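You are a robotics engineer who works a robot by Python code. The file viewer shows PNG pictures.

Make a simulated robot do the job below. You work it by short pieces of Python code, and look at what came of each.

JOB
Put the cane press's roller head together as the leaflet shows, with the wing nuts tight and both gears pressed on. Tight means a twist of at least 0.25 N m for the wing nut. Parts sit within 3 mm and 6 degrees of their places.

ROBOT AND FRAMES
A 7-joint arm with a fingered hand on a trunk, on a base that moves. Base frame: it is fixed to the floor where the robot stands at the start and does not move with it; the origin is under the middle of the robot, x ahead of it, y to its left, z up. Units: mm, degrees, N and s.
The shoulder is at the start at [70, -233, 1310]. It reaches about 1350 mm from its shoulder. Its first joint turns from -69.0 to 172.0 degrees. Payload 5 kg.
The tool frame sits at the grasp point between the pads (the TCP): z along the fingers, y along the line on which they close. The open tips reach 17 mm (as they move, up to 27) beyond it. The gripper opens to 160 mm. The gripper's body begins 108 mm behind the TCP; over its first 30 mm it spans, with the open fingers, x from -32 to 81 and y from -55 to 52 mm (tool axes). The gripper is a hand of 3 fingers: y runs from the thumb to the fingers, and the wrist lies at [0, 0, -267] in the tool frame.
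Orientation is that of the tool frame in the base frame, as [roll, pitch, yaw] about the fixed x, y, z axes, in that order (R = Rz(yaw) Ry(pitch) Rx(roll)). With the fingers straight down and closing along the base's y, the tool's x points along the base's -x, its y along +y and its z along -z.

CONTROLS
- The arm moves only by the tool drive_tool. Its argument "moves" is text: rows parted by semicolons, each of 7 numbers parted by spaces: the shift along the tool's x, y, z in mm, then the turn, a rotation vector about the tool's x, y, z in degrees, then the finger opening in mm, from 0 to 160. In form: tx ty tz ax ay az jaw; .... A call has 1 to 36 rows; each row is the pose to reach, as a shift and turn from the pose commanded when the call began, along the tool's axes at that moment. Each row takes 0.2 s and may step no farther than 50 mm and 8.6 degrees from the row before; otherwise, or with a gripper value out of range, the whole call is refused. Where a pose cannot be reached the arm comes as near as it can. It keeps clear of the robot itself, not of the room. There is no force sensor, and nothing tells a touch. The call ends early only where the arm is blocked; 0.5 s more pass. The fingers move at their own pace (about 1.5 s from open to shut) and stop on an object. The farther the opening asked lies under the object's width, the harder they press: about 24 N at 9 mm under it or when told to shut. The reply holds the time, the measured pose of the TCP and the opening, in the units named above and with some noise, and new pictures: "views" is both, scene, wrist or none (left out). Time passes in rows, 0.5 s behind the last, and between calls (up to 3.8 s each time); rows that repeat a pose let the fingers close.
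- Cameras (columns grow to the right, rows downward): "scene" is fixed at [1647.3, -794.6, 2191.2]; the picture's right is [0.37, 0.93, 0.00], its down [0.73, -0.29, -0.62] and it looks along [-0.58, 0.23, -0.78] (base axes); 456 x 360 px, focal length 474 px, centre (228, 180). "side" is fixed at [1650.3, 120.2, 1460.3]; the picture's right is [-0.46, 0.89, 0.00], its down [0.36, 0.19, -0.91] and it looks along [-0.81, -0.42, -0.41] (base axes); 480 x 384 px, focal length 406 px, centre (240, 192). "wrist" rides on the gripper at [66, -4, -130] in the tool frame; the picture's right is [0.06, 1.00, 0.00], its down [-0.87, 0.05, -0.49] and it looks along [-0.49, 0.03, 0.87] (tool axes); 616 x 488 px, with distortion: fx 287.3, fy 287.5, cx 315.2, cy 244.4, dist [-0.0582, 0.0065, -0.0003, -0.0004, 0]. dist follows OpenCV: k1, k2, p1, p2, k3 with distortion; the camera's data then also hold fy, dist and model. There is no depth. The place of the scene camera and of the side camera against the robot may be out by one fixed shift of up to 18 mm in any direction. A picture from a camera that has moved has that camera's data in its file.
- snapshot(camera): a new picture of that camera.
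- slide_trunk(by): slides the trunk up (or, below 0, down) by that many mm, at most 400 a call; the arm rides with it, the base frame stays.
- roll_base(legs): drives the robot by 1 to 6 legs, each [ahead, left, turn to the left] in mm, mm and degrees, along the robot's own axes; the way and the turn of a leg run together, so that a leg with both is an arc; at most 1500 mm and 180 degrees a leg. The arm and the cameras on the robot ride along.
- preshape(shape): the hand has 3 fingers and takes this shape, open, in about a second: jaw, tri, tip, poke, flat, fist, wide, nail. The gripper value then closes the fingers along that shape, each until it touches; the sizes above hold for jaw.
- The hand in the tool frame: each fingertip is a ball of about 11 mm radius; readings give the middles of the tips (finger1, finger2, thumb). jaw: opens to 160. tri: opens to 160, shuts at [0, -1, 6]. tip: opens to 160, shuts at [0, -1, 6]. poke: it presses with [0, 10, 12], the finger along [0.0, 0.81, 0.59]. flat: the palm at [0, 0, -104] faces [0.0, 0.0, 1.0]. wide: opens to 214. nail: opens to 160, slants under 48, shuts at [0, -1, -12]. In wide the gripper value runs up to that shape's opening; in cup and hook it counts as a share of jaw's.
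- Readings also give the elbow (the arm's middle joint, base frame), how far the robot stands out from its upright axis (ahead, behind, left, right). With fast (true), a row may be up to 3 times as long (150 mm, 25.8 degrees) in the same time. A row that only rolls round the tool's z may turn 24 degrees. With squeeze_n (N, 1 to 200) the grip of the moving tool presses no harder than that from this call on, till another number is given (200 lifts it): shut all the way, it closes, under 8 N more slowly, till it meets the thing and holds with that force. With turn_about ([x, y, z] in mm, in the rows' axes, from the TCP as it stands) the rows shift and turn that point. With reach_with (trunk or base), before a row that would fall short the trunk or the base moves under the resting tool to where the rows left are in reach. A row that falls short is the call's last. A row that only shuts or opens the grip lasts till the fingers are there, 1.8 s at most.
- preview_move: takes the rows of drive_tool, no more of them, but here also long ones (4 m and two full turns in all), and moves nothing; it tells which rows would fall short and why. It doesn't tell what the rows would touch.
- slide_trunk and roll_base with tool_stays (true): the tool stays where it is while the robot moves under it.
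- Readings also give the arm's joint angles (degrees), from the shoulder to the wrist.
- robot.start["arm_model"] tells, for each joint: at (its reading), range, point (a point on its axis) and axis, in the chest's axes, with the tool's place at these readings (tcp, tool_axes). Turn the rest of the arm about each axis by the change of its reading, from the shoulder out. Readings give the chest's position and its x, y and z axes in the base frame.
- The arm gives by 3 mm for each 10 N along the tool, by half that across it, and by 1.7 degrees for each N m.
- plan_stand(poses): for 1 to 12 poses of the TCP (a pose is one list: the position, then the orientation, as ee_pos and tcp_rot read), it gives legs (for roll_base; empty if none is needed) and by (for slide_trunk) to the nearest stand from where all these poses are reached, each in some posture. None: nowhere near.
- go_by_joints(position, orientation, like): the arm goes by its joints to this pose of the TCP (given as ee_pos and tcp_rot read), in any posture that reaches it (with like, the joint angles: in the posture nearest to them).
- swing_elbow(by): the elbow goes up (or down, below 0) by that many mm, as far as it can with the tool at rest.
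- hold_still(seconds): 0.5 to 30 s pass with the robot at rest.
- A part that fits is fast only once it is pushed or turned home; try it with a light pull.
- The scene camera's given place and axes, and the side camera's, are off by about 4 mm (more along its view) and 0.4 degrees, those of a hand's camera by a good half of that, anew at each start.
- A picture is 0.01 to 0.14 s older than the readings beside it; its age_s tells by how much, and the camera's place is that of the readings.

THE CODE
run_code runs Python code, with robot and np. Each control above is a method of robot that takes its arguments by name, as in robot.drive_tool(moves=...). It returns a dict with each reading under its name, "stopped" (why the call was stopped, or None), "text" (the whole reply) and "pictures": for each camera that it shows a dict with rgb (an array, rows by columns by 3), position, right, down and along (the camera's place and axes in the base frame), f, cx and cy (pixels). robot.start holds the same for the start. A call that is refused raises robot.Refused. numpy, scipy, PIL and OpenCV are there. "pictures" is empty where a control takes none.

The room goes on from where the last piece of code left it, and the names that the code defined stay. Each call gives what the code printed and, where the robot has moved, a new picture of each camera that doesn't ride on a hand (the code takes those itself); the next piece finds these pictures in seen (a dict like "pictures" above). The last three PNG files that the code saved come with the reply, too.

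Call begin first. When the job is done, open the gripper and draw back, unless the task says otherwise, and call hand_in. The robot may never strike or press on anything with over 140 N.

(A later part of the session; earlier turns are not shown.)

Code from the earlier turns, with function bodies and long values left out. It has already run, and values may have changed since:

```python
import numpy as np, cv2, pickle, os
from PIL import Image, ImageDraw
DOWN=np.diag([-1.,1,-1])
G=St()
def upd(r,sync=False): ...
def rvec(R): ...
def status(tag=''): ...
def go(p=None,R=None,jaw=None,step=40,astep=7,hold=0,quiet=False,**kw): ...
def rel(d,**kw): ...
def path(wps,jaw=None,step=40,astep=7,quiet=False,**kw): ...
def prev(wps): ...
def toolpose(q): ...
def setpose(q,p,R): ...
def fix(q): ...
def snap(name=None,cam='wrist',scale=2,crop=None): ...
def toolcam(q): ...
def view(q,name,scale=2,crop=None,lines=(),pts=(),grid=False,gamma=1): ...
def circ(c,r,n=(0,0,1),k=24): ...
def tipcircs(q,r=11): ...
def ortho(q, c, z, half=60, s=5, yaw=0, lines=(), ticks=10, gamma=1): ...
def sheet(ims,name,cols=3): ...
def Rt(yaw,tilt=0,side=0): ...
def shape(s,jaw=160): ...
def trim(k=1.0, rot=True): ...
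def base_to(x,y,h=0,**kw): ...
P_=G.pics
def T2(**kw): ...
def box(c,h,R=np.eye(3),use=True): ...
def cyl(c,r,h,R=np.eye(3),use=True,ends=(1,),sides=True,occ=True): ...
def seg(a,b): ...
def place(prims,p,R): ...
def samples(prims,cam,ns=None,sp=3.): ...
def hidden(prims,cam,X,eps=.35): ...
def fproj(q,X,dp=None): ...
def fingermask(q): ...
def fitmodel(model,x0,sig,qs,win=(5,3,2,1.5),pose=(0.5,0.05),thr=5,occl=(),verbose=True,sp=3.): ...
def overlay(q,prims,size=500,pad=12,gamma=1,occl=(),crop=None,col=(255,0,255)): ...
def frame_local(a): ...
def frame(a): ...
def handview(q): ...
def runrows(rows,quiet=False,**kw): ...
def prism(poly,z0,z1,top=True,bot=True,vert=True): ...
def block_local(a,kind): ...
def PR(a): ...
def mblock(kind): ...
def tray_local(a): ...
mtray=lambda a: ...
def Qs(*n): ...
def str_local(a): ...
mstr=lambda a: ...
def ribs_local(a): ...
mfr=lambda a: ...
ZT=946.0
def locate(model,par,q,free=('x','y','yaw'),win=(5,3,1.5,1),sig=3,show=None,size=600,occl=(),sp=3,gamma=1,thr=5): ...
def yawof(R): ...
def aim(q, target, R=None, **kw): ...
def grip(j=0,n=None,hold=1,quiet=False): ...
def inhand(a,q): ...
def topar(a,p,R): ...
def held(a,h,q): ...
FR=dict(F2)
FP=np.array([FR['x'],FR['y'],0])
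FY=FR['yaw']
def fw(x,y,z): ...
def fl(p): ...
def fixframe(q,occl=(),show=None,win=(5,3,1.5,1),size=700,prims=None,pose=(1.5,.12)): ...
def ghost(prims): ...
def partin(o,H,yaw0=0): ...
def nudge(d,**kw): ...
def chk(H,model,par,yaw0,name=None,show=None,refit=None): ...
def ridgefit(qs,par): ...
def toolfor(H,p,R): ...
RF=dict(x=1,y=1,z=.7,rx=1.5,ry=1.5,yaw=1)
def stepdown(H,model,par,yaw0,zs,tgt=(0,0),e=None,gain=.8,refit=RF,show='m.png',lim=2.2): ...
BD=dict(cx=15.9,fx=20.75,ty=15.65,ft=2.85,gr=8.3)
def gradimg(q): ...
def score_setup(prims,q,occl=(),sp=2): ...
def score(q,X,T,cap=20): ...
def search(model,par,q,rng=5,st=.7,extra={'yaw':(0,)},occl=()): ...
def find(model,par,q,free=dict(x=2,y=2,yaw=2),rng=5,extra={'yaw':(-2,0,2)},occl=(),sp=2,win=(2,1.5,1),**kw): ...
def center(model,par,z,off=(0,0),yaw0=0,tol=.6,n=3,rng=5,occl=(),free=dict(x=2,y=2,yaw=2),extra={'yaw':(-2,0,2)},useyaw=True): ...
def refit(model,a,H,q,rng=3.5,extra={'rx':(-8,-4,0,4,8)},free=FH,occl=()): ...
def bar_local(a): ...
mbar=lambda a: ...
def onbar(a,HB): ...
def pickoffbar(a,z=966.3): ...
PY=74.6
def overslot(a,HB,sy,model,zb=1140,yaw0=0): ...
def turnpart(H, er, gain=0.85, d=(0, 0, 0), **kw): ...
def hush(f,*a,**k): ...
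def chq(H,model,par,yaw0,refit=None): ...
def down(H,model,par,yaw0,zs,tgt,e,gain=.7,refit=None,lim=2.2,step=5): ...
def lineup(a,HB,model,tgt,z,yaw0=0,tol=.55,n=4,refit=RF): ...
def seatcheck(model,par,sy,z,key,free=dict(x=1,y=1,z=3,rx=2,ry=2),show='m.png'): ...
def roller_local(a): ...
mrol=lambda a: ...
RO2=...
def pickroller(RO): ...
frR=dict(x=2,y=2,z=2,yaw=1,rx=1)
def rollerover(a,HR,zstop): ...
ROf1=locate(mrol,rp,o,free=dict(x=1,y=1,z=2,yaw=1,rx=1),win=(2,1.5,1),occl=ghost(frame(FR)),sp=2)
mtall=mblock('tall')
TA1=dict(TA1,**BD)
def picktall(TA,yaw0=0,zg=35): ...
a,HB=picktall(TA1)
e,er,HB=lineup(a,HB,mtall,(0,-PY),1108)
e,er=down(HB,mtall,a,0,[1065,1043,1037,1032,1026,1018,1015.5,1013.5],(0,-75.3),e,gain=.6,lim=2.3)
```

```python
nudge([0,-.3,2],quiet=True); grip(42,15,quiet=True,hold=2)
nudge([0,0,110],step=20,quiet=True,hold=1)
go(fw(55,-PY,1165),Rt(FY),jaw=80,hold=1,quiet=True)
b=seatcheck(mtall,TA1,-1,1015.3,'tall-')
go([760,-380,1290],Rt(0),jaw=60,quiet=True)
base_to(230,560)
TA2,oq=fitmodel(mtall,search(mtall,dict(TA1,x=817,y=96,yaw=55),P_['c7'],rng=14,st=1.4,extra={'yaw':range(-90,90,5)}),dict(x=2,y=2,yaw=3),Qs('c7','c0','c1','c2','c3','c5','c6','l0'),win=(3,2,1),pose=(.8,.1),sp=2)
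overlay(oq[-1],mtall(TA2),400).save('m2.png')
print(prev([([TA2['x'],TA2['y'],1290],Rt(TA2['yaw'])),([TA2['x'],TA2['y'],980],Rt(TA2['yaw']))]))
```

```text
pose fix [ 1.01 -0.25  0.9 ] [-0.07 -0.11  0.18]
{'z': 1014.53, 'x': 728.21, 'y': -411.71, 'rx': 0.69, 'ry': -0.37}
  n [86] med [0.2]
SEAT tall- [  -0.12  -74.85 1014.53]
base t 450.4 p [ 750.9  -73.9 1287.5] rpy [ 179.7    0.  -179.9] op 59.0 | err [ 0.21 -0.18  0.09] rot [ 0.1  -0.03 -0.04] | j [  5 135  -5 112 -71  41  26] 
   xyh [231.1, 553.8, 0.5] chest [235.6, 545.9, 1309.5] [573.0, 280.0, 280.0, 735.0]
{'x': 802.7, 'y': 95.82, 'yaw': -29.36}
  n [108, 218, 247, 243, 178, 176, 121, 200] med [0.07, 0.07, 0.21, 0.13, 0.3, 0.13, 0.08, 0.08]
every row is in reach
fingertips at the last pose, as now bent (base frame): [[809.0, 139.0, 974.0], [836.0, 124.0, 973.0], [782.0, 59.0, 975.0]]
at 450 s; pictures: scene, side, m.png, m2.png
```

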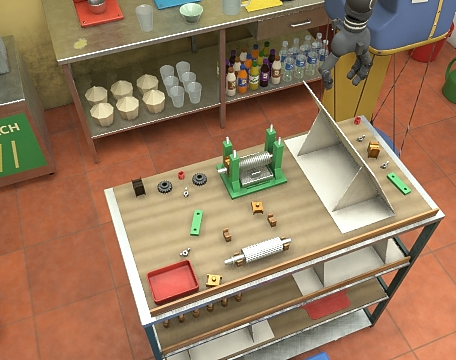

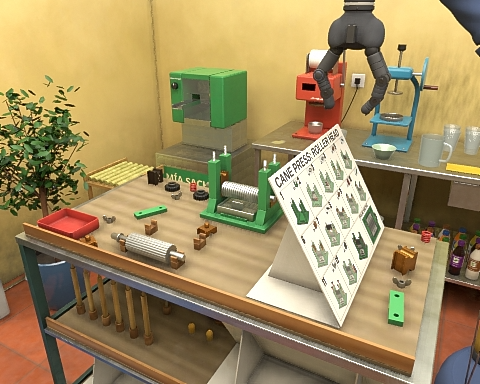

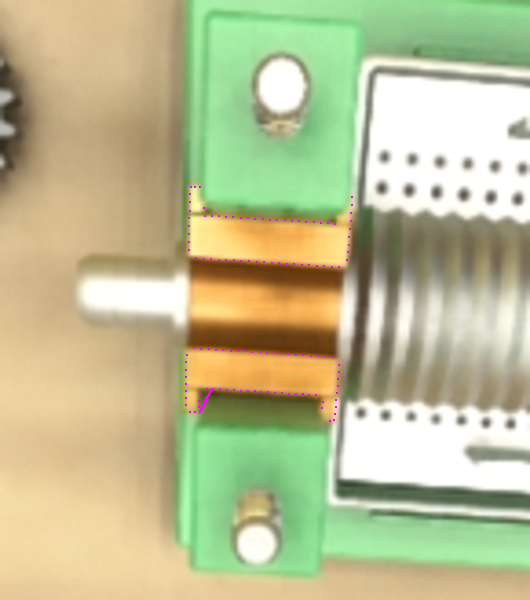

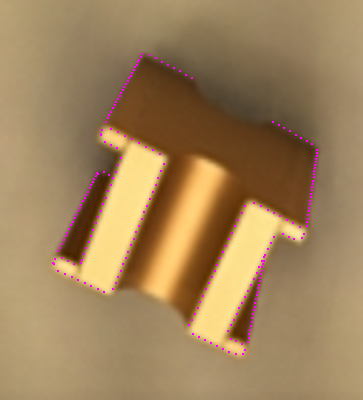

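```python
go([TA2['x'],TA2['y'],1290],Rt(TA2['yaw']),jaw=46,quiet=True)
go([TA2['x'],TA2['y'],1080],quiet=True); trim(.8)
a,HB=picktall(TA2)
```

```text
{'x': 800.88, 'y': 95.73, 'yaw': -29.31}
  n [207] med [0.21]
  centre off [ 0.55  0.88 -6.01] -0.23
{'x': 801.72, 'y': 95.66, 'yaw': -29.27}
  n [203] med [0.25]
  centre off [-0.09 -0.37 -0.72] 0.29
grip t 460.2 p [800.6  97.5 981.1] rpy [-179.9    0.1  150.4] op 27.6 | err [-1.51  0.52 -0.16] rot [-0.09 -0.04 -0.2 ] | j [-32 128  14 127 -53  11  86] 
   tips [[15.1, 23.3, 5.6], [-15.2, 23.9, 6.3], [-0.2, -25.1, 3.7]]
{'z': 945.46, 'x': 800.96, 'y': 96.36, 'yaw': -29.25, 'rx': -0.16, 'ry': -0.01}
  n [176] med [0.19]
  inhand [-0.49 -0.1  35.53] [-0.11  0.19  0.32] 27.6 [[15.1, 23.3, 5.6], [-15.2, 23.9, 6.3], [-0.2, -25.1, 3.7]]
{'z': 955.21, 'x': 802.06, 'y': 96.7, 'yaw': -29.46, 'rx': -1.23, 'ry': -0.03}
  n [189] med [0.19]
  inhand [-0.64 -0.34 36.21] [-1.17  0.13  0.1 ] 27.1 [[14.6, 23.8, 5.7], [-15.2, 23.9, 6.3], [-0.2, -25.1, 3.7]]
at 462 s; pictures: scene, side, m.png
```

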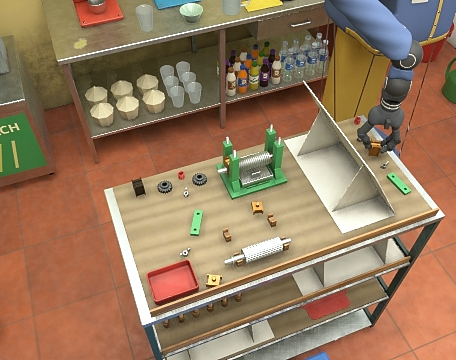

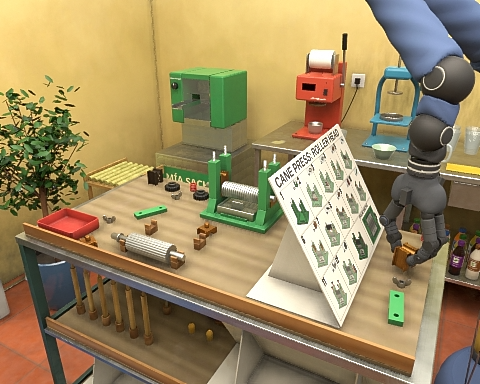

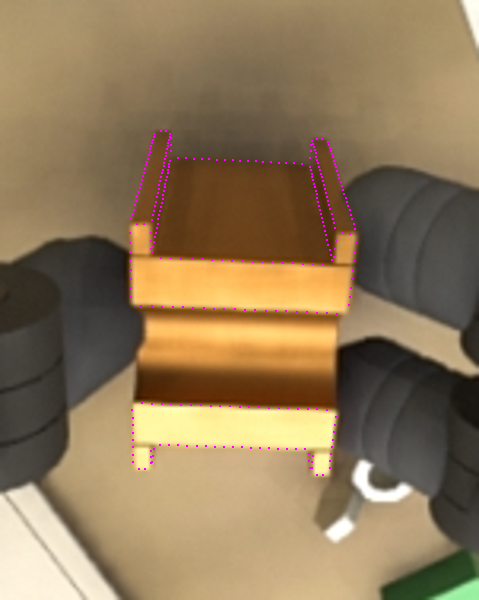

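```python
go([802,96,1295],step=25,quiet=True)
go([740,-40,1295],Rt(20),step=25,quiet=True)
base_to(250,250)
go([740,-330,1240],Rt(100),step=25,quiet=True)
go([735,-300,1200],Rt(170),step=25,quiet=True)
e,er,HB=hush(overslot,a,HB,1,mtall,1140,180); status()
e,er,HB=lineup(a,HB,mtall,(0,PY),1115,180,n=2)
e,er,HB=lineup(a,HB,mtall,(0,PY),1108,180)
overlay(G.o,frame(FR)+mtall(held(a,G.H,G.o)),600,crop=[220,140,410,330]).save('m.png')
```

```text
base t 471.5 p [ 747.4 -346.8 1296.1] rpy [-180.     0.3 -160.4] op 25.9 | err [-0.91 -0.57  0.01] rot [-0.03 -0.01 -0.03] | j [  7 136  -3 116 -70  42  10] 
   xyh [243.7, 250.1, -0.2] chest [248.5, 243.3, 1308.8] [562.0, 280.0, 280.0, 729.0]
 t 481.5 p [ 731.2 -262.5 1177.2] rpy [178.6   0.2  -1.2] op 25.9 | err [-0.21 -0.6   1.  ] rot [-0.23  0.07 -0.19] | j [   1  134   -1  131  -60   31 -130] 
  part [   0.41   73.73 1140.03] tilt [-1.06 -0.03  0.03] | inhand [-0.67  0.14 37.15] op 25.9 dz 1.0
  part [   1.14   74.85 1116.74] tilt [-1.16 -0.28  0.35] | inhand [-0.69 -0.12 36.84] op 27.1 dz 2.4
  part [   1.19   74.86 1116.82] tilt [-1.16 -0.28  0.28] | inhand [-0.68 -0.13 36.77] op 27.1 dz 2.4
  part [   0.3    75.22 1106.74] tilt [-0.19 -0.01  0.44] | inhand [-0.66 -0.11 36.67] op 27.1 dz 1.0
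  part [   0.06   73.51 1107.14] tilt [-0.23 -0.05  0.41] | inhand [-0.65 -0.09 36.7 ] op 27.1 dz 0.2
  part [  -0.24   73.71 1107.5 ] tilt [-0.16 -0.02  0.44] | inhand [-0.65 -0.04 36.7 ] op 27.0 dz -0.3
at 485 s; pictures: scene, side, m.png
```

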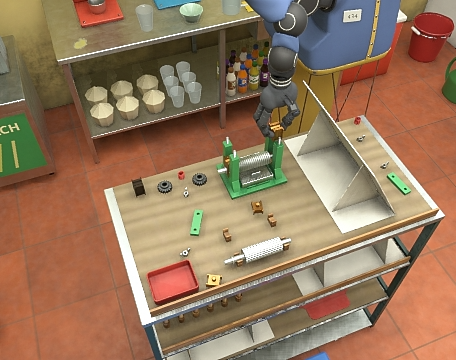

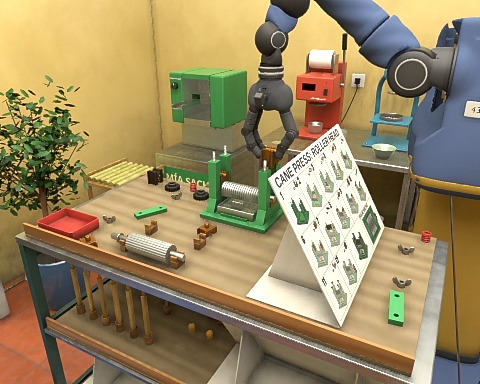

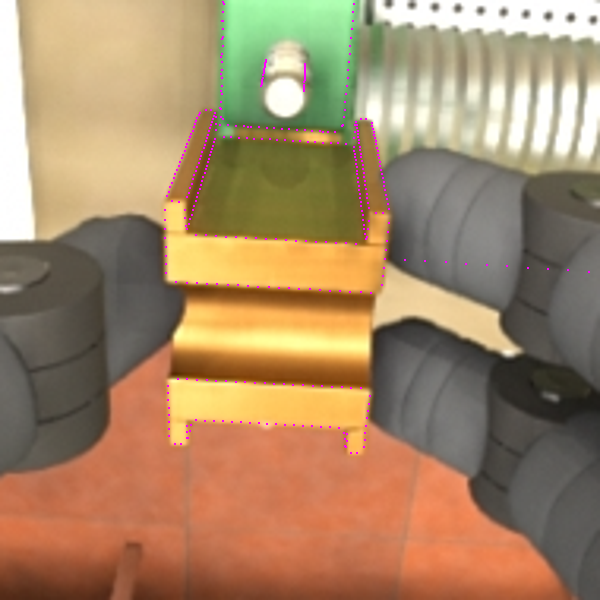

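```python
e,er=down(HB,mtall,a,180,[1106,1103,1098,1090],(0,PY+.1),e,refit=RF,gain=.9)
if e[2]<1092.5:
    HB=G.H if abs(G.H[0][0]-HB[0][0])<1 else HB
    e,er=down(HB,mtall,a,180,[1065,1043,1037,1032,1026,1018,1015.5,1014],(0,75.0),e,gain=.6,lim=2.3)
```

```text
part [   0.05   75.06 1106.42] tilt [-0.22 -0.05  0.57] | inhand [-0.62  0.04 36.64] op 27.0 dz 0.1
  part [  -0.51   74.71 1102.55] tilt [-0.16  0.07  0.57] | inhand [-0.68  0.05 36.58] op 27.0 dz -0.4
  part [   0.18   74.77 1099.06] tilt [-0.67  0.09  0.14] | inhand [-0.66  0.3  36.61] op 27.1 dz 0.7
  part [  -0.06   75.2  1090.89] tilt [-0.92  0.9   0.01] | inhand [-1.25  0.4  36.53] op 27.6 dz 1.5
  part [  -0.91   74.14 1064.91] tilt [-0.84  0.75  0.11] | inhand [-1.25  0.4  36.53] op 27.7 dz 1.4
  part [  -0.54   74.52 1042.99] tilt [-0.86  0.89  0.06] | inhand [-1.25  0.4  36.53] op 27.6 dz 1.4
  part [  -0.42   75.08 1037.12] tilt [-0.87  0.85  0.02] | inhand [-1.25  0.4  36.53] op 26.7 dz 1.5
  part [  -0.41   74.99 1032.17] tilt [-0.87  0.9   0.06] | inhand [-1.25  0.4  36.53] op 26.7 dz 1.7
  part [  -0.39   75.11 1024.87] tilt [-0.92  0.95  0.03] | inhand [-1.25  0.4  36.53] op 26.7 dz 0.5
  part [  -0.46   74.92 1018.83] tilt [-0.87  0.88  0.11] | inhand [-1.25  0.4  36.53] op 26.7 dz 1.4
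  part [  -0.43   74.95 1016.62] tilt [-0.83  0.86  0.12] | inhand [-1.25  0.4  36.53] op 26.7 dz 2.5
  part [  -0.36   74.62 1015.86] tilt [-1.03  0.87  0.11] | inhand [-1.25  0.4  36.53] op 26.9 dz 4.3
at 495 s; pictures: scene, side
```

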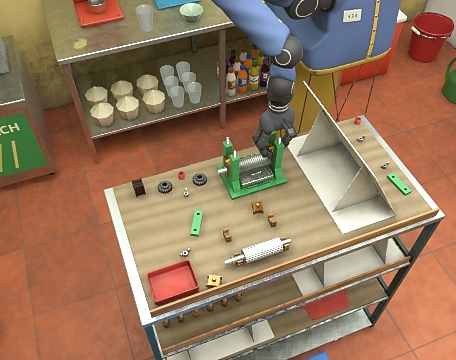

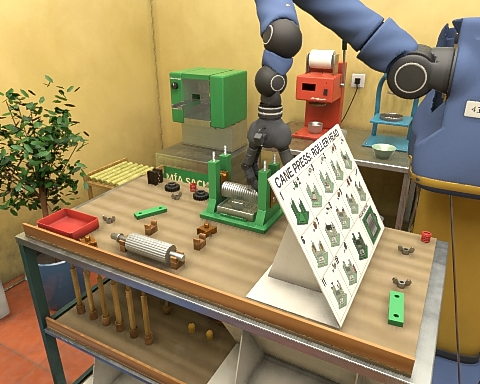

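```python
nudge([0,.3,2.5],quiet=True); grip(42,15,quiet=True,hold=2)
nudge([0,0,110],step=20,quiet=True,hold=1)
go(fw(0,PY-8,1165),Rt(FY+90),jaw=80,hold=1,quiet=True)
go(fw(0,PY+45,1165),hold=1,quiet=True)
b=seatcheck(mtall,TA1,1,1015.3,'tall+',show='m2.png')
go([900,-380,1165],jaw=58,quiet=True)
go([RO2['x'],RO2['y']-3,1070],Rt(RO2['yaw']+90),quiet=True); trim(.9)
a,HR=pickroller(RO2)
```

```text
pose fix [-0.39 -1.44 -1.45] [0.02 0.03 0.05]
{'z': 1013.7, 'x': 730.76, 'y': -262.04, 'rx': -0.68, 'ry': 0.37}
  n [86] med [0.18]
SEAT tall+ [   0.07   74.85 1013.7 ]
{'x': 1018.53, 'y': -432.36, 'yaw': -1.21}
  n [155] med [0.33]
  centre off [-1.42 -0.12 -8.46] 0.1
{'x': 1021.0, 'y': -431.0, 'yaw': -1.06}
  n [91] med [0.34]
  centre off [ 4.54  0.51 -1.07] 0.18
{'x': 1021.94, 'y': -430.85, 'yaw': -0.89}
  n [74] med [0.28]
  centre off [ 5.17  0.14 -1.31] 0.37
{'x': 1020.94, 'y': -430.88, 'yaw': -0.73}
  n [59] med [0.24]
  centre off [-0.04  0.18 -0.13] 0.02
grip t 512.5 p [1019.4 -435.   973.6] rpy [179.6  -0.1 -90.7] op 38.9 | err [-1.62  0.01 -0.1 ] rot [-0.1   0.4  -0.03] | j [-47 134  10  85 -47  32 -58] 
   tips [[15.2, 32.3, 5.9], [-15.7, 31.4, 6.4], [0.0, -29.2, 4.5]]
{'x': 1021.17, 'y': -431.55, 'z': 970.59, 'yaw': -0.65, 'rx': -0.27}
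  n [57] med [0.38]
  inhand [-3.15 -1.05  2.7 ] [ -0.26  -0.16 -89.94] 38.9 [[15.2, 32.3, 5.9], [-15.7, 31.4, 6.4], [0.0, -29.2, 4.5]]
 t 514.6 p [1020.8 -436.1  977.8] rpy [179.7  -0.1 -90.7] op 38.0 | err [-0.22 -1.09 -3.9 ] rot [-0.1   0.3  -0.03] | j [-46 134  10  85 -47  32 -58] 
{'x': 1021.53, 'y': -432.7, 'z': 975.44, 'yaw': -0.63, 'rx': -0.34}
  n [57] med [0.3]
  inhand [-2.9  -0.88  2.73] [ -0.35  -0.07 -89.88] 38.0 [[15.4, 31.2, 5.6], [-15.7, 31.4, 6.4], [0.0, -29.2, 4.5]]
sag -3.800000000000068
at 515 s; pictures: scene, side, m2.png, m.png
```

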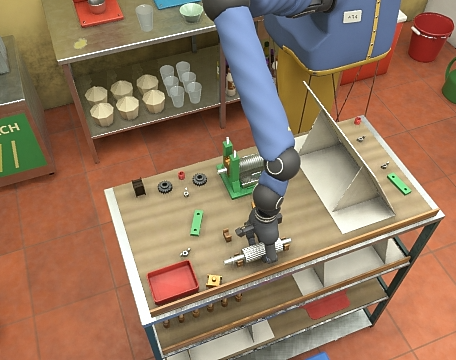

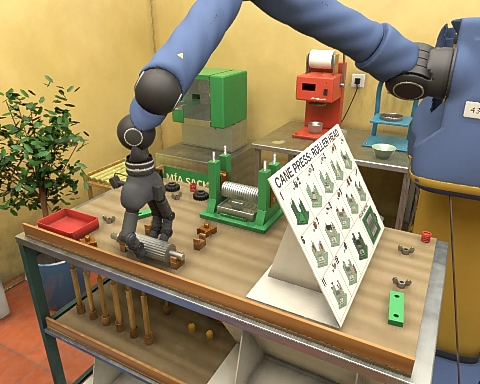

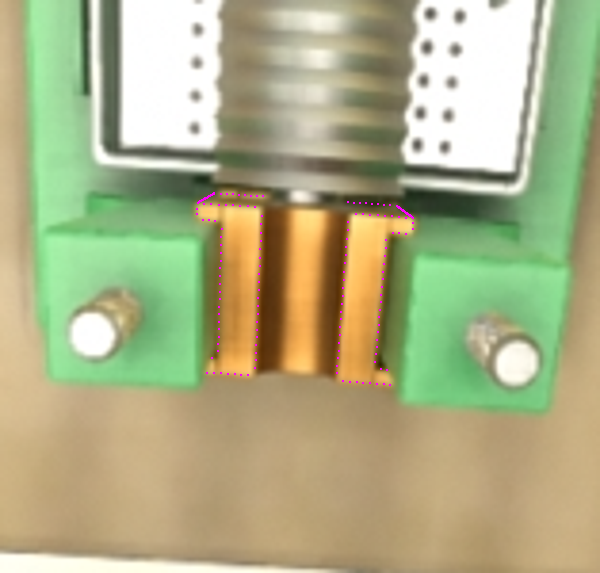

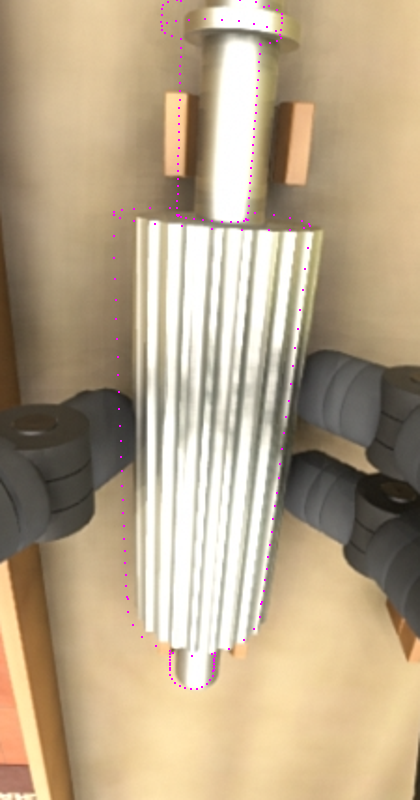

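```python
rel([0,0,5],step=2,hold=3,quiet=True)
q=snap()
HR=(np.array([-3.0,2.0,2.7]),HR[1])
a=locate(mrol,held(a,HR,q),q,free=dict(x=1,y=2,z=1,yaw=1,rx=1),win=(3,2,1),sp=2); HR=inhand(a,q); print(HR[0],rvec(DOWN@HR[1]))
overlay(q,mrol(a),900,pad=40).save('m.png')
```

```text
{'x': 1019.34, 'y': -430.93, 'z': 976.98, 'yaw': -1.45, 'rx': 1.18}
  n [129] med [0.24]
[-3.41  1.81  5.34] [  0.85  -1.28 -90.71]
at 516 s; pictures: scene, side, m.png
```

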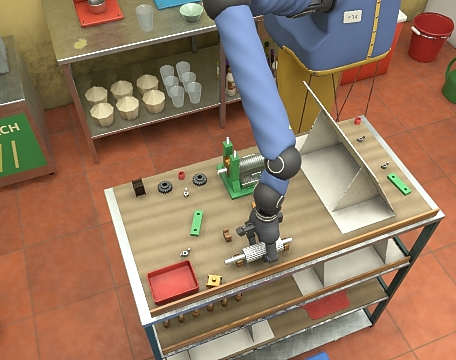

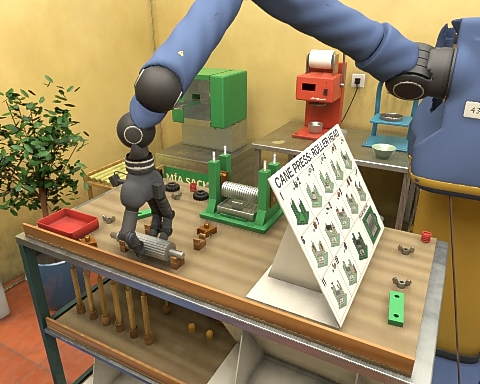

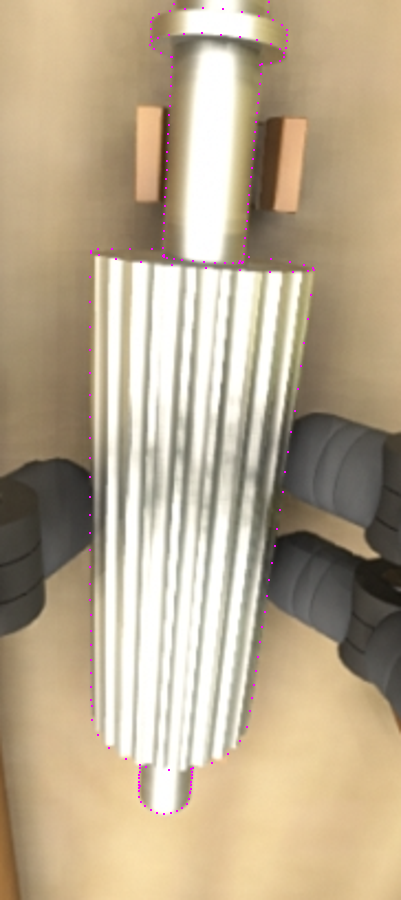

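```python
rel([-1,0,-11],step=2,hold=2)
grip(58,200,hold=1,quiet=True)
rel([0,0,2],hold=1,quiet=True)
fr0=dict(x=2,y=2,yaw=.5)
RO2.update(R=21.7)
for i in range(3):
    q=snap(); a=locate(mrol,RO2,q,free=fr0,win=(2.5,1.5,1),sp=2)
    d=np.array([a['x'],a['y'],967.5])-q['R']@np.array([-3.3,-.5,0])-q['P']; print(d)
    if np.abs(d).max()<.7: break
    go(G.cp+d*.85,Rt(a['yaw']+90),step=5,hold=1,quiet=True)
grip(0,200,hold=2)
q=snap(); a=locate(mrol,a,q,free=dict(x=2,y=2,z=1,yaw=1,rx=1),win=(2.5,1.5,1),sp=2); HR=inhand(a,q); print(HR[0],rvec(DOWN@HR[1]))
rel([0,0,14],step=2,hold=6)
for i in range(2):
    q=snap(); a=locate(mrol,held(a,HR,q),q,free=frR,win=(2.5,1.5,1),sp=2); HR=inhand(a,q); print(HR[0],rvec(DOWN@HR[1]),q['op'])
    upd(robot.hold_still(seconds=3))
overlay(q,mrol(a),800,pad=40).save('m.png')
```

```text
t 517.6 p [1019.6 -436.3  977.5] rpy [179.7  -0.2 -90.6] op 37.5 | err [-0.42 -1.29  1.8 ] rot [-0.2   0.3   0.07] | j [-47 134  10  85 -47  32 -58] 
{'x': 1018.92, 'y': -431.1, 'yaw': -1.43}
  n [98] med [0.27]
[-2.69  0.52 -9.53]
{'x': 1017.74, 'y': -430.99, 'yaw': -1.27}
  n [140] med [0.31]
[-0.39 -0.16 -2.04]
{'x': 1017.41, 'y': -432.37, 'yaw': -1.15}
  n [141] med [0.31]
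[-0.19  0.09 -0.22]
grip t 522.6 p [1017.2 -435.9  967.8] rpy [179.7  -0.2 -91.6] op 36.6 | err [-0.21 -1.19 -0.06] rot [-0.19  0.3  -0.33] | j [-47 134  10  85 -46  32 -58] 
   tips [[15.2, 27.7, 6.9], [-14.9, 28.0, 6.2], [-0.9, -30.7, 4.0]]
{'x': 1017.16, 'y': -432.26, 'z': 970.33, 'yaw': -1.11, 'rx': -0.21}
  n [134] med [0.3]
[-3.43  0.47 -3.05] [ -0.3   -0.23 -89.53]
 t 525.3 p [1017.2 -435.7  982.7] rpy [179.6   0.  -91.6] op 35.4 | err [-0.21 -0.99  0.84] rot [ 0.01  0.4  -0.33] | j [-46 134  11  85 -49  32 -58] 
{'x': 1017.01, 'y': -431.15, 'z': 984.63, 'yaw': -1.08, 'rx': 0.16}
  n [133] med [0.28]
[-3.42  0.91 -2.39] [ -0.09  -0.44 -89.52] 35.4
{'x': 1016.96, 'y': -431.06, 'z': 984.66, 'yaw': -1.08, 'rx': 0.12}
  n [133] med [0.3]
[-3.42  0.91 -2.42] [ -0.11  -0.42 -89.52] 35.4
at 531 s; pictures: scene, side, m.png
```

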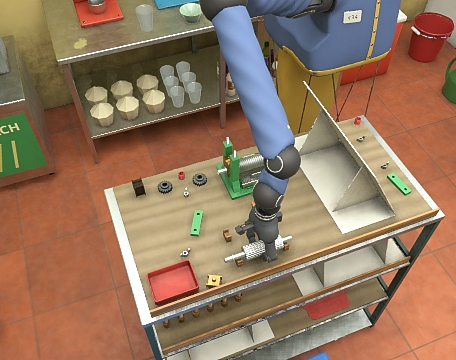

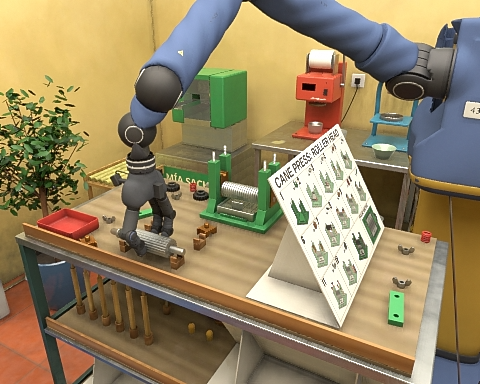

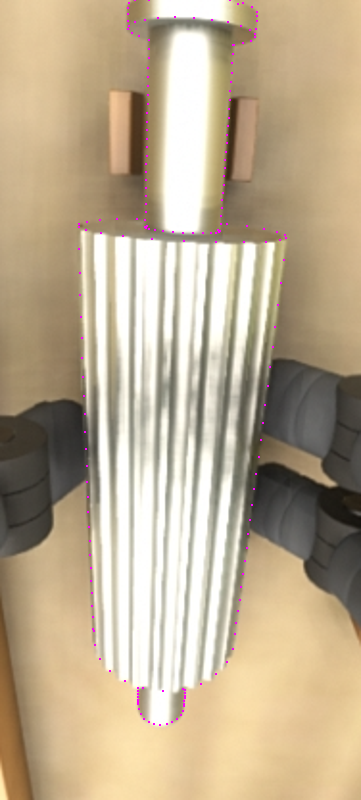

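```python
G.ytgt=0
e,er,HR=rollerover(a,HR,1086)
```

```text
part [   2.53    0.07 1170.84] tilt [ 0.83  0.2  -0.11] | inhand [-3.32  0.08 -2.27] op 35.3 dz 0.5
  part [   0.69    1.45 1150.43] tilt [-0.16  0.35 -0.09] | inhand [-3.33  0.04 -2.3 ] op 35.3 dz 1.0
  part [   0.69    1.46 1150.45] tilt [-0.18  0.34 -0.09] | inhand [-3.33  0.04 -2.34] op 35.3 dz 1.0
  part [  -1.34    1.03 1119.57] tilt [-0.01  0.32 -0.04] | inhand [-3.33  0.04 -2.3 ] op 35.2 dz 0.6
  part [   1.08   -0.73 1094.09] tilt [-0.16  0.32  0.  ] | inhand [-3.33  0.04 -2.3 ] op 35.2 dz 0.7
  part [   1.22   -0.72 1094.23] tilt [-0.16  0.32 -0.02] | inhand [-3.33 -0.11 -2.44] op 35.2 dz 0.7
  part [   0.06   -0.38 1087.51] tilt [-0.19  0.33 -0.04] | inhand [-3.32 -0.13 -2.41] op 35.7 dz 2.2
  part [   0.13   -0.19 1085.34] tilt [-0.13  0.33 -0.03] | inhand [-3.32 -0.14 -2.46] op 35.7 dz 1.5
at 545 s; pictures: scene, side, m.png
```

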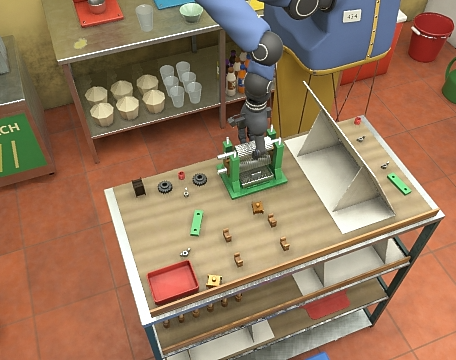

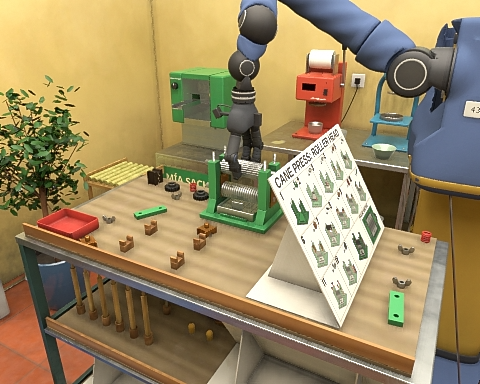

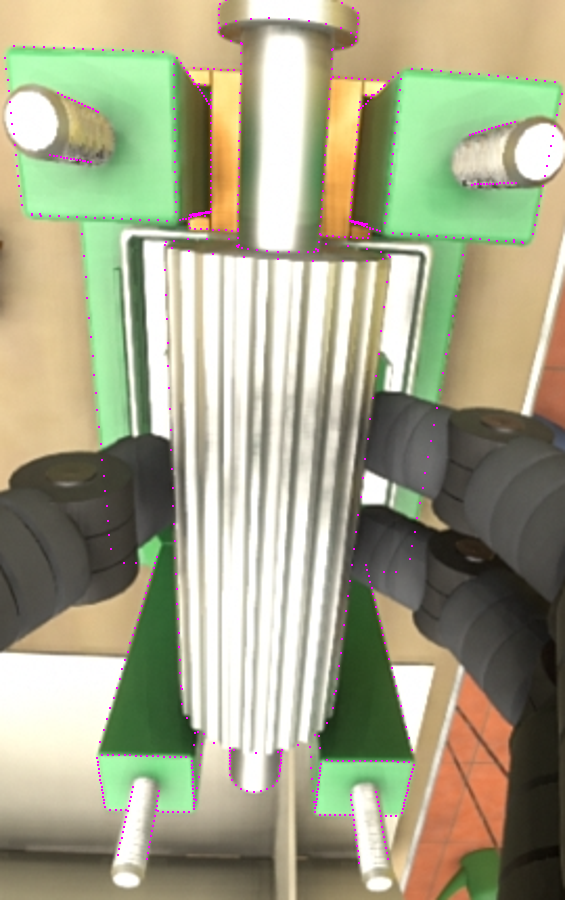

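```python
e,er=down(HR,mrol,a,0,[1082,1078,1074,1068,1063],(0,0),e,refit=frR,lim=2.0,gain=.6)
if e[2]<1065:
    HR=G.H
    for i in range(3):
        nudge([0,0,-2.2],quiet=True,hold=1); e,er=chq(HR,mrol,a,0,frR)
```

```text
part [   0.19   -0.48 1082.64] tilt [-0.01  0.31 -0.03] | inhand [-3.33 -0.13 -2.46] op 35.4 dz 2.1
  part [  -0.35   -0.   1076.89] tilt [-0.05  0.35 -0.02] | inhand [-3.3  -0.06 -2.35] op 35.4 dz 1.1
  part [  -0.7     0.49 1073.17] tilt [-0.12  0.38 -0.01] | inhand [-3.32 -0.09 -2.38] op 35.4 dz 0.3
  part [   0.21   -0.8  1068.4 ] tilt [ 0.13  0.35 -0.08] | inhand [-3.31 -0.1  -2.29] op 35.4 dz 0.7
  part [   0.11    0.5  1063.63] tilt [-0.06  0.25 -0.02] | inhand [-3.3  -0.09 -2.28] op 35.4 dz 1.4
  part [   0.02    0.09 1061.47] tilt [-0.08  0.4  -0.1 ] | inhand [-3.29 -0.03 -2.25] op 35.4 dz 1.5
  part [   0.25   -0.07 1060.91] tilt [-0.21  0.35 -0.03] | inhand [-3.3  -0.06 -2.36] op 35.8 dz 3.0
  part [   0.28    0.07 1061.08] tilt [-0.11  0.29 -0.03] | inhand [-3.32 -0.17 -2.76] op 35.6 dz 5.0
at 550 s; pictures: scene, side
```

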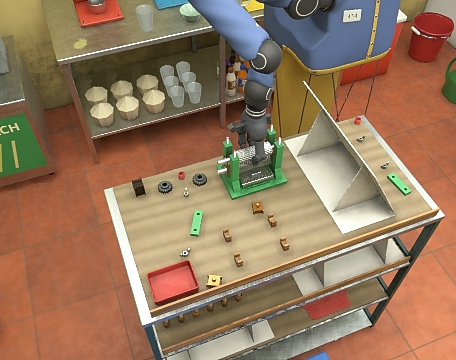

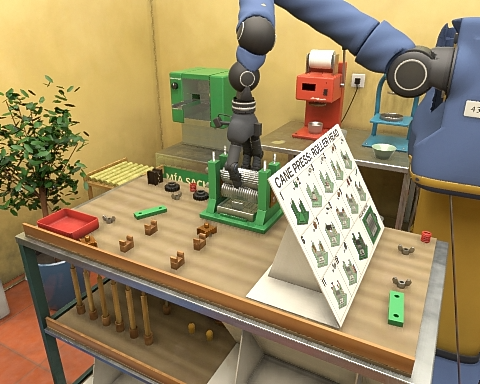

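```python
grip(56,200,hold=2,quiet=True)
nudge([0,0,45],step=10,hold=1,quiet=True)
q=snap(); rp=dict(RO2,x=FP[0],y=FP[1],z=1061,yaw=FY,rx=0); o=fixframe(q,ghost(mrol(rp)))
ROf2=locate(mrol,rp,o,free=dict(x=1,y=1,z=2,yaw=1,rx=1),win=(2,1.5,1),occl=ghost(frame(FR)),sp=2); print(fl(PR(ROf2)[0]))
G.extra=G.extra+ghost(mrol(ROf2))
nudge([0,0,60],step=20,quiet=True)
mtop=mblock('top')
T0=dict(BD,z=ZT,H=17,pr=6.3,ph=10)
sgT=dict(x=2,y=2,yaw=3,H=2,pr=1,ph=2)
TP1,oq=fitmodel(mtop,search(mtop,dict(T0,x=864,y=-374,yaw=0),P_['g6'],rng=4,st=1,extra={'yaw':range(-90,90,4)}),sgT,Qs('g6','g4','g7','f2','f4','p5','g5'),win=(3,2,1),pose=(.8,.1),sp=2)
TP2,oq2=fitmodel(mtop,search(mtop,dict(TP1,x=1051,y=-597,yaw=0),P_['g3'],rng=4,st=1,extra={'yaw':range(-90,90,4)}),dict(x=2,y=2,yaw=3),Qs('g3','g4','g2','g1','r0','r1'),win=(3,2,1),pose=(.8,.1),sp=2)
sheet([overlay(oq[0],mtop(TP1),450),overlay(oq[1],mtop(TP1),450),overlay(oq2[0],mtop(TP2),450,pad=40)],'m.png')
```

```text
pose fix [ 0.8  -0.07  0.38] [-0.05 -0.04  0.17]
{'x': 730.07, 'y': -336.64, 'z': 1060.77, 'yaw': -1.13, 'rx': -0.18}
  n [183] med [0.28]
[   0.56    0.25 1060.77]
{'H': 17.52, 'pr': 5.85, 'ph': 11.07, 'x': 864.04, 'y': -374.83, 'yaw': -14.93}
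  n [149, 192, 197, 193, 186, 192, 170] med [0.13, 0.13, 0.18, 0.21, 0.13, 0.15, 0.14]
{'x': 1051.52, 'y': -597.23, 'yaw': 60.56}
  n [197, 198, 190, 174, 27, 0] med [0.15, 0.16, 0.11, 0.18, 0.08, None]
at 554 s; pictures: scene, side, m.png
```

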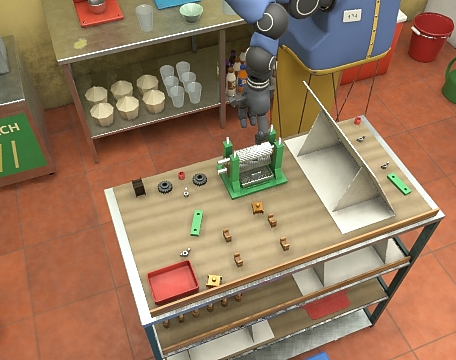

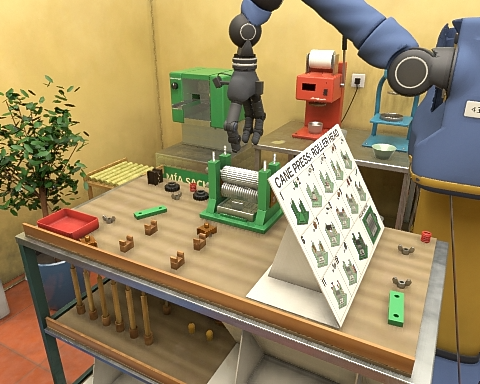

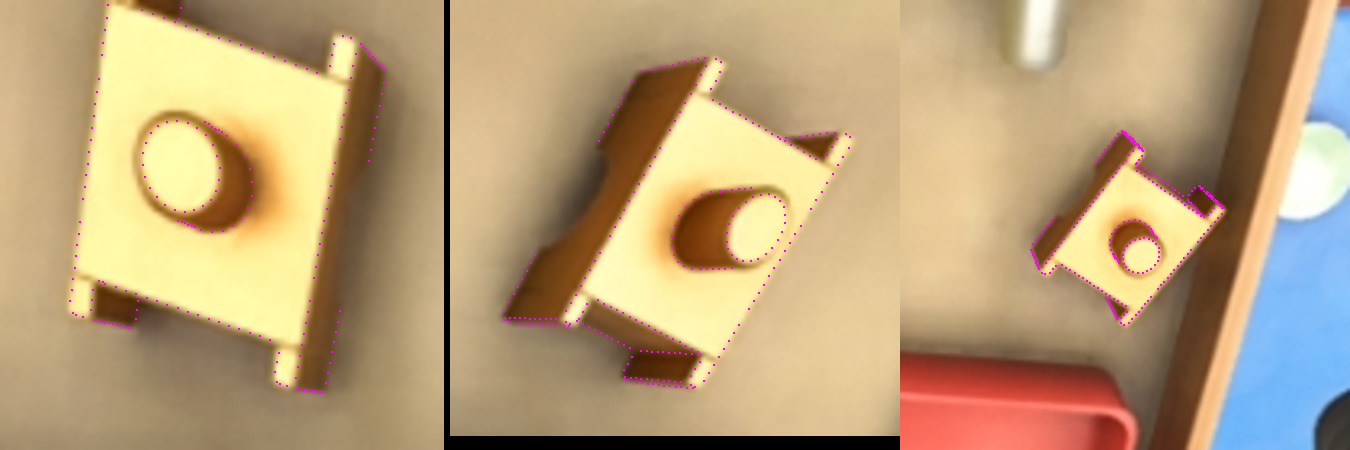

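```python
TP1.update(H=17.3); TP2.update(H=17.3)
def picktop(TP,jaw=44,zg=17.7):
    go([TP['x'],TP['y'],1000],Rt(TP['yaw']),jaw=jaw,step=15,hold=1,quiet=True); trim(.7)
    a,q=hush(center,mtop,TP,990,off=(0,-.5),n=2)
    rel([0,0,-22],step=8,hold=1,quiet=True)
    a,q=center(mtop,a,ZT+zg,off=(0,-.5),n=3,rng=2.1)
    grip(0,13,hold=2)
    q=snap(); a,H=refit(mtop,a,inhand(a,q),q,extra={'rx':(-3,0,3)},rng=2.1)
    rel([0,0,10],step=3,hold=8,quiet=True)
    q=snap(); a,H=refit(mtop,a,H,q,extra={'rx':(-3,0,3)},rng=2.1)
    overlay(q,mtop(a),600,pad=40).save('m.png'); return a,H
go([TP1['x']+10,TP1['y'],1160],Rt(TP1['yaw']),jaw=44,quiet=True)
go([TP1['x'],TP1['y'],1060],quiet=True); trim(.9)
a,HB=picktop(TP1)
```

```text
{'x': 862.87, 'y': -374.87, 'yaw': -15.35}
  n [179] med [0.38]
  centre off [-1.53  0.29 -6.31] -0.47
{'x': 863.9, 'y': -376.32, 'yaw': -15.06}
  n [179] med [0.23]
  centre off [ 0.36 -1.   -0.53] 0.31
{'x': 862.84, 'y': -375.59, 'yaw': -14.96}
  n [181] med [0.34]
  centre off [-0.3   0.38  0.72] 0.42
grip t 564.0 p [ 861.9 -374.9  961.7] rpy [179.8   0.1 164.6] op 28.2 | err [-0.84  1.01 -1.94] rot [ 0.13 -0.01 -0.29] | j [-31 119  10 109 -59  15  49] 
   tips [[15.3, 24.9, 6.2], [-15.1, 25.0, 6.0], [-0.1, -24.7, 4.0]]
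{'z': 945.61, 'x': 863.27, 'y': -374.44, 'yaw': -15.7, 'rx': -1.59, 'ry': 0.29}
  n [138] med [0.23]
  inhand [ 0.31  0.95 17.02] [-1.77  0.4  -0.32] 28.2 [[15.3, 24.9, 6.2], [-15.1, 25.0, 6.0], [-0.1, -24.7, 4.0]]
{'z': 956.47, 'x': 864.14, 'y': -374.58, 'yaw': -15.76, 'rx': -1.49, 'ry': 0.35}
  n [144] med [0.22]
  inhand [ 0.18  0.98 17.3 ] [-1.73  0.43 -0.37] 28.2 [[15.3, 24.9, 6.2], [-15.1, 25.0, 6.0], [-0.1, -24.7, 4.0]]
at 567 s; pictures: scene, side, m.png
```

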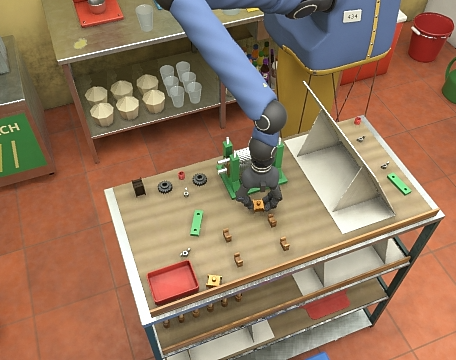

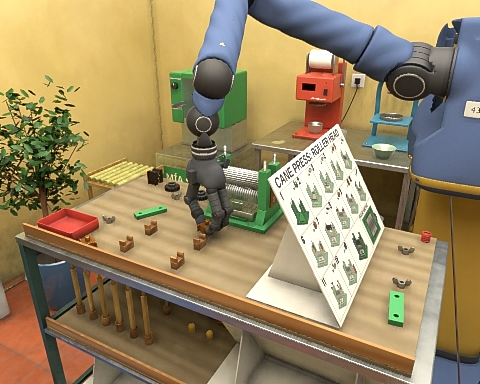

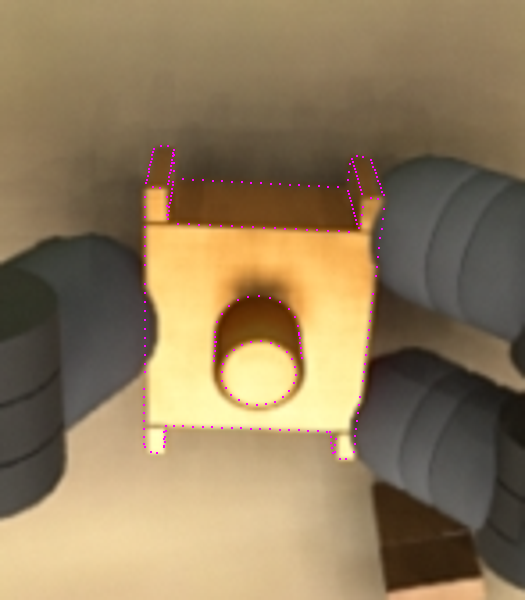

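```python
e,er,HB=hush(overslot,a,HB,-1,mtop)
e,er,HB=lineup(a,HB,mtop,(0,-PY),1115,n=2)
e,er,HB=lineup(a,HB,mtop,(0,-PY),1108)
e,er=down(HB,mtop,a,0,[1103,1098,1090],(0,-PY),e,refit=RF)
if e[2]<1092.5:
    e,er=down(HB,mtop,a,0,[1084,1080,1078],(0,-75.1),e,gain=.6,lim=1.8)
overlay(G.o,frame(FR)+mtop(held(a,G.H,G.o)),600,crop=[220,140,410,330]).save('m.png')
```

```text
part [   1.34  -72.56 1139.19] tilt [0.81 0.13 0.17] | inhand [-0.1   0.87 18.2 ] op 27.0 dz 0.1
  part [   0.56  -74.67 1114.83] tilt [0.64 0.09 0.78] | inhand [-0.18  1.13 18.42] op 27.0 dz 0.1
  part [   0.59  -74.56 1114.78] tilt [0.79 0.13 0.97] | inhand [-0.21  1.21 18.52] op 27.0 dz 0.2
  part [  -0.06  -74.36 1108.09] tilt [0.37 0.17 0.34] | inhand [-0.32  1.16 18.56] op 27.0 dz 0.3
  part [   0.46  -74.29 1102.73] tilt [0.38 0.18 0.53] | inhand [-0.35  1.18 18.61] op 27.0 dz 0.1
  part [  -0.02  -74.83 1098.02] tilt [0.67 0.37 0.43] | inhand [-0.12  1.32 18.3 ] op 27.0 dz -0.2
  part [  -0.07  -74.85 1090.83] tilt [0.48 0.01 0.4 ] | inhand [-0.35  1.25 18.19] op 26.9 dz 0.5
  part [  -0.2   -74.64 1082.54] tilt [0.34 0.09 0.41] | inhand [-0.32  1.16 18.56] op 26.9 dz -0.6
  part [  -0.08  -75.04 1080.29] tilt [0.35 0.12 0.39] | inhand [-0.32  1.16 18.56] op 26.8 dz -0.3
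  part [  -0.12  -74.88 1079.48] tilt [0.37 0.07 0.4 ] | inhand [-0.32  1.16 18.56] op 27.0 dz 1.2
at 578 s; pictures: scene, side, m.png
```

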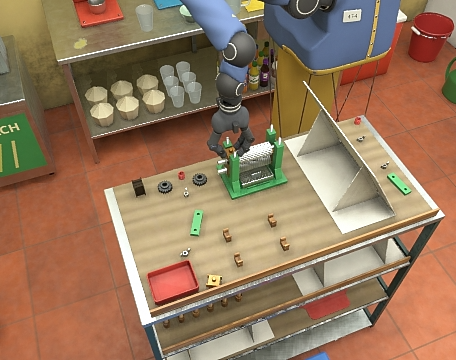

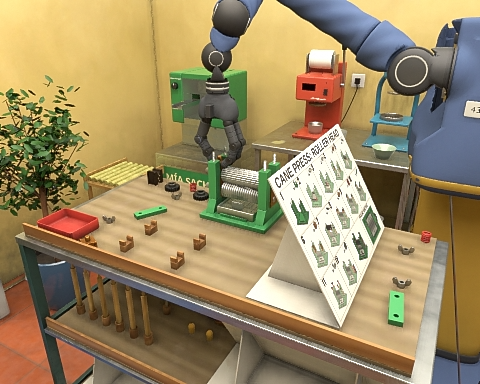

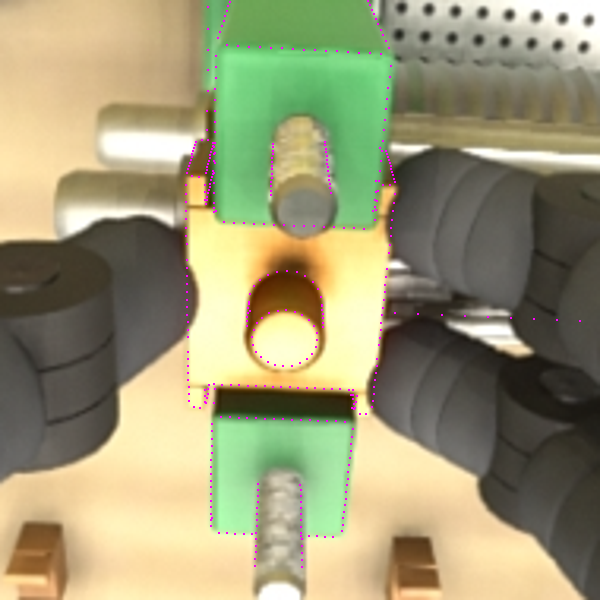

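```python
e,er=down(HB,mtop,a,0,[1077.5],(0,-75.1),e,gain=.5,lim=1.8)
grip(42,13,quiet=True,hold=2)
nudge([0,0,62],step=15,quiet=True,hold=1)
go(fw(45,-PY,1160),Rt(FY),jaw=80,hold=1,quiet=True)
b=seatcheck(mtop,TP1,-1,1061,'top-')
print('rail',T2(g4=(600,597),g6=(200,568)) if False else '')
q=P_['g3']
sheet([Image.open('m.png'),ortho(q,(1051.5,-597.2),ZT,70,4),ortho(P_['g4'],(1051.5,-597.2),ZT,70,4)],'m.png')
print(q['position'],P_['g4']['position'])
```

```text
part [   0.26  -74.42 1078.44] tilt [0.63 0.05 0.44] | inhand [-0.32  1.16 18.56] op 27.1 dz 2.1
  pose fix [-0.43  0.64  0.71] [ 0.03 -0.11  0.14]
{'z': 1061.76, 'x': 728.21, 'y': -411.85, 'rx': -0.11, 'ry': 0.73}
  n [117] med [0.24]
SEAT top- [  -0.12  -74.98 1061.76]
rail 
[ 979.21 -512.71 1200.36] [ 893.8  -559.66 1202.52]
at 584 s; pictures: scene, side, m.png
```

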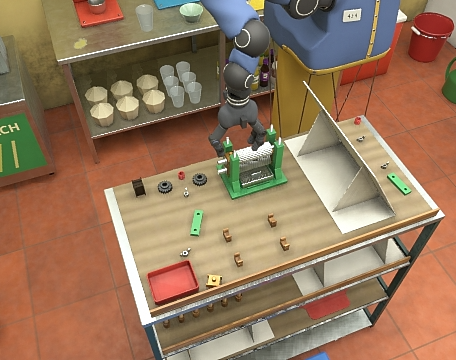

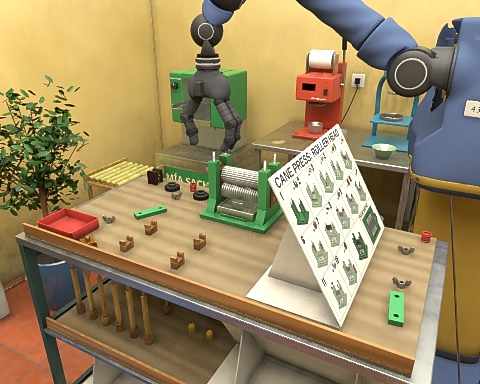

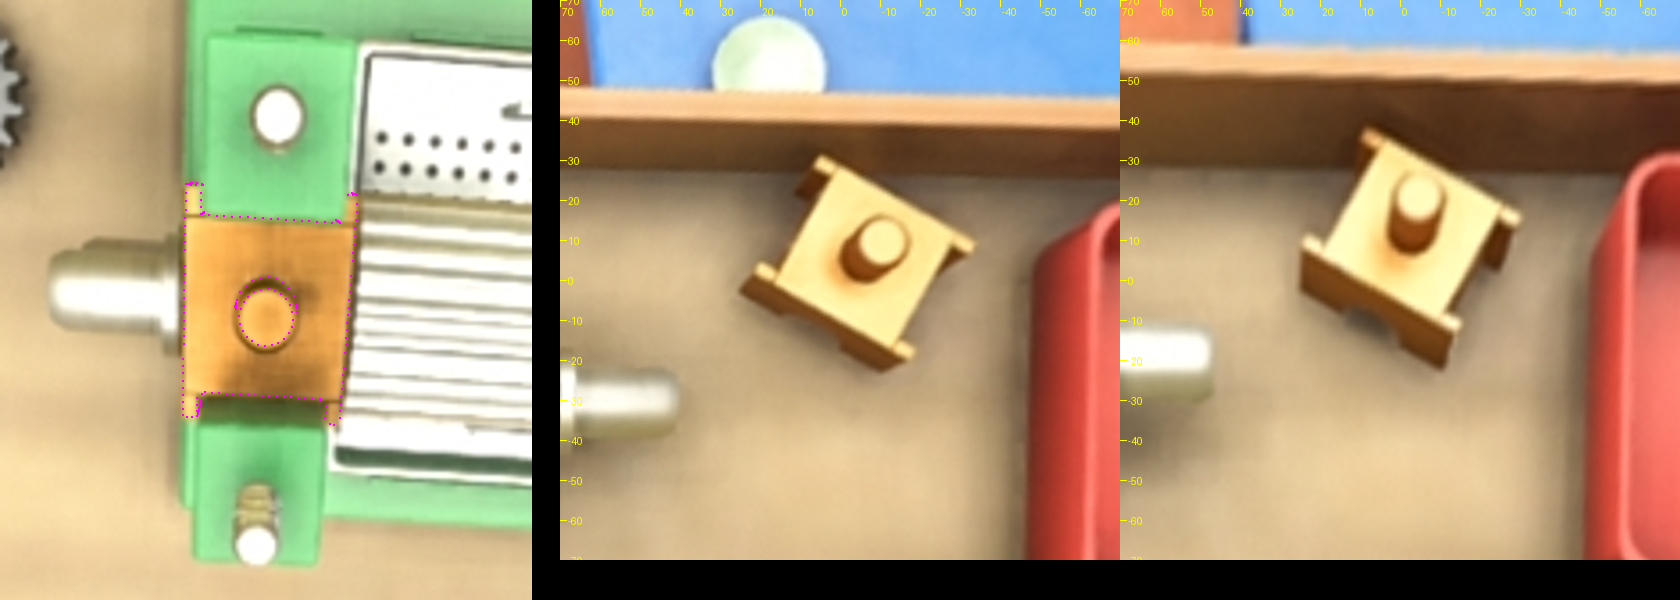

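```python
RD=Rt(TP2['yaw']-180)
print(prev([([900,-520,1160],Rt(-50)),([TP2['x']-20,TP2['y']+10,1060],RD),([TP2['x']-20,TP2['y']+10,975],RD)]))
```

```text
every row is in reach
fingertips at the last pose, as now bent (base frame): [[1083.0, -598.0, 969.0], [1068.0, -625.0, 970.0], [987.0, -562.0, 970.0]]
at 584 s; pictures: scene, side
```

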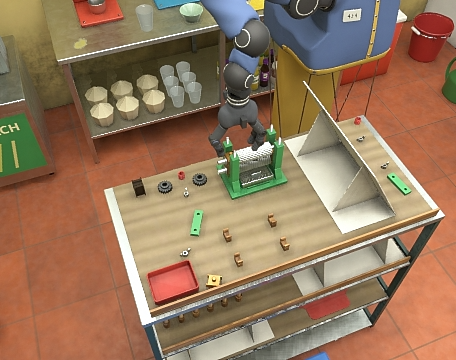

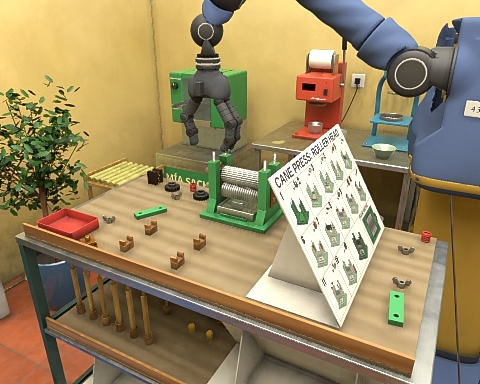

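```python
path([([900,-520,1160],Rt(-50)),([TP2['x']-20,TP2['y']+10,1060],RD)],jaw=20,quiet=True); trim(.9)
pc=np.array([TP2['x'],TP2['y'],1003])-RD@np.array([0,14,0])
go(pc,step=15,hold=1,quiet=True); print(G.L['fingertips'])
a,q=center(mtop,TP2,996,off=(0,14),yaw0=-180,n=3,rng=3.5)
view(q,'m.png',2.5,(130,80,480,400),lines=tipcircs(q,10))
```

```text
[[14.9, 19.9, 7.1], [-14.5, 20.7, 7.2], [0.4, -22.1, 5.0]]
{'x': 1050.05, 'y': -597.5, 'yaw': 60.46}
  n [154] med [0.2]
  centre off [-0.69  1.78 -6.85] -0.01
{'x': 1051.04, 'y': -598.08, 'yaw': 60.46}
  n [147] med [0.19]
  centre off [-0.78  0.44 -1.24] -0.04
{'x': 1051.47, 'y': -597.12, 'yaw': 60.54}
  n [166] med [0.22]
  centre off [ 0.4  -0.12 -0.61] 0.02
at 590 s; pictures: scene, side, m.png
```

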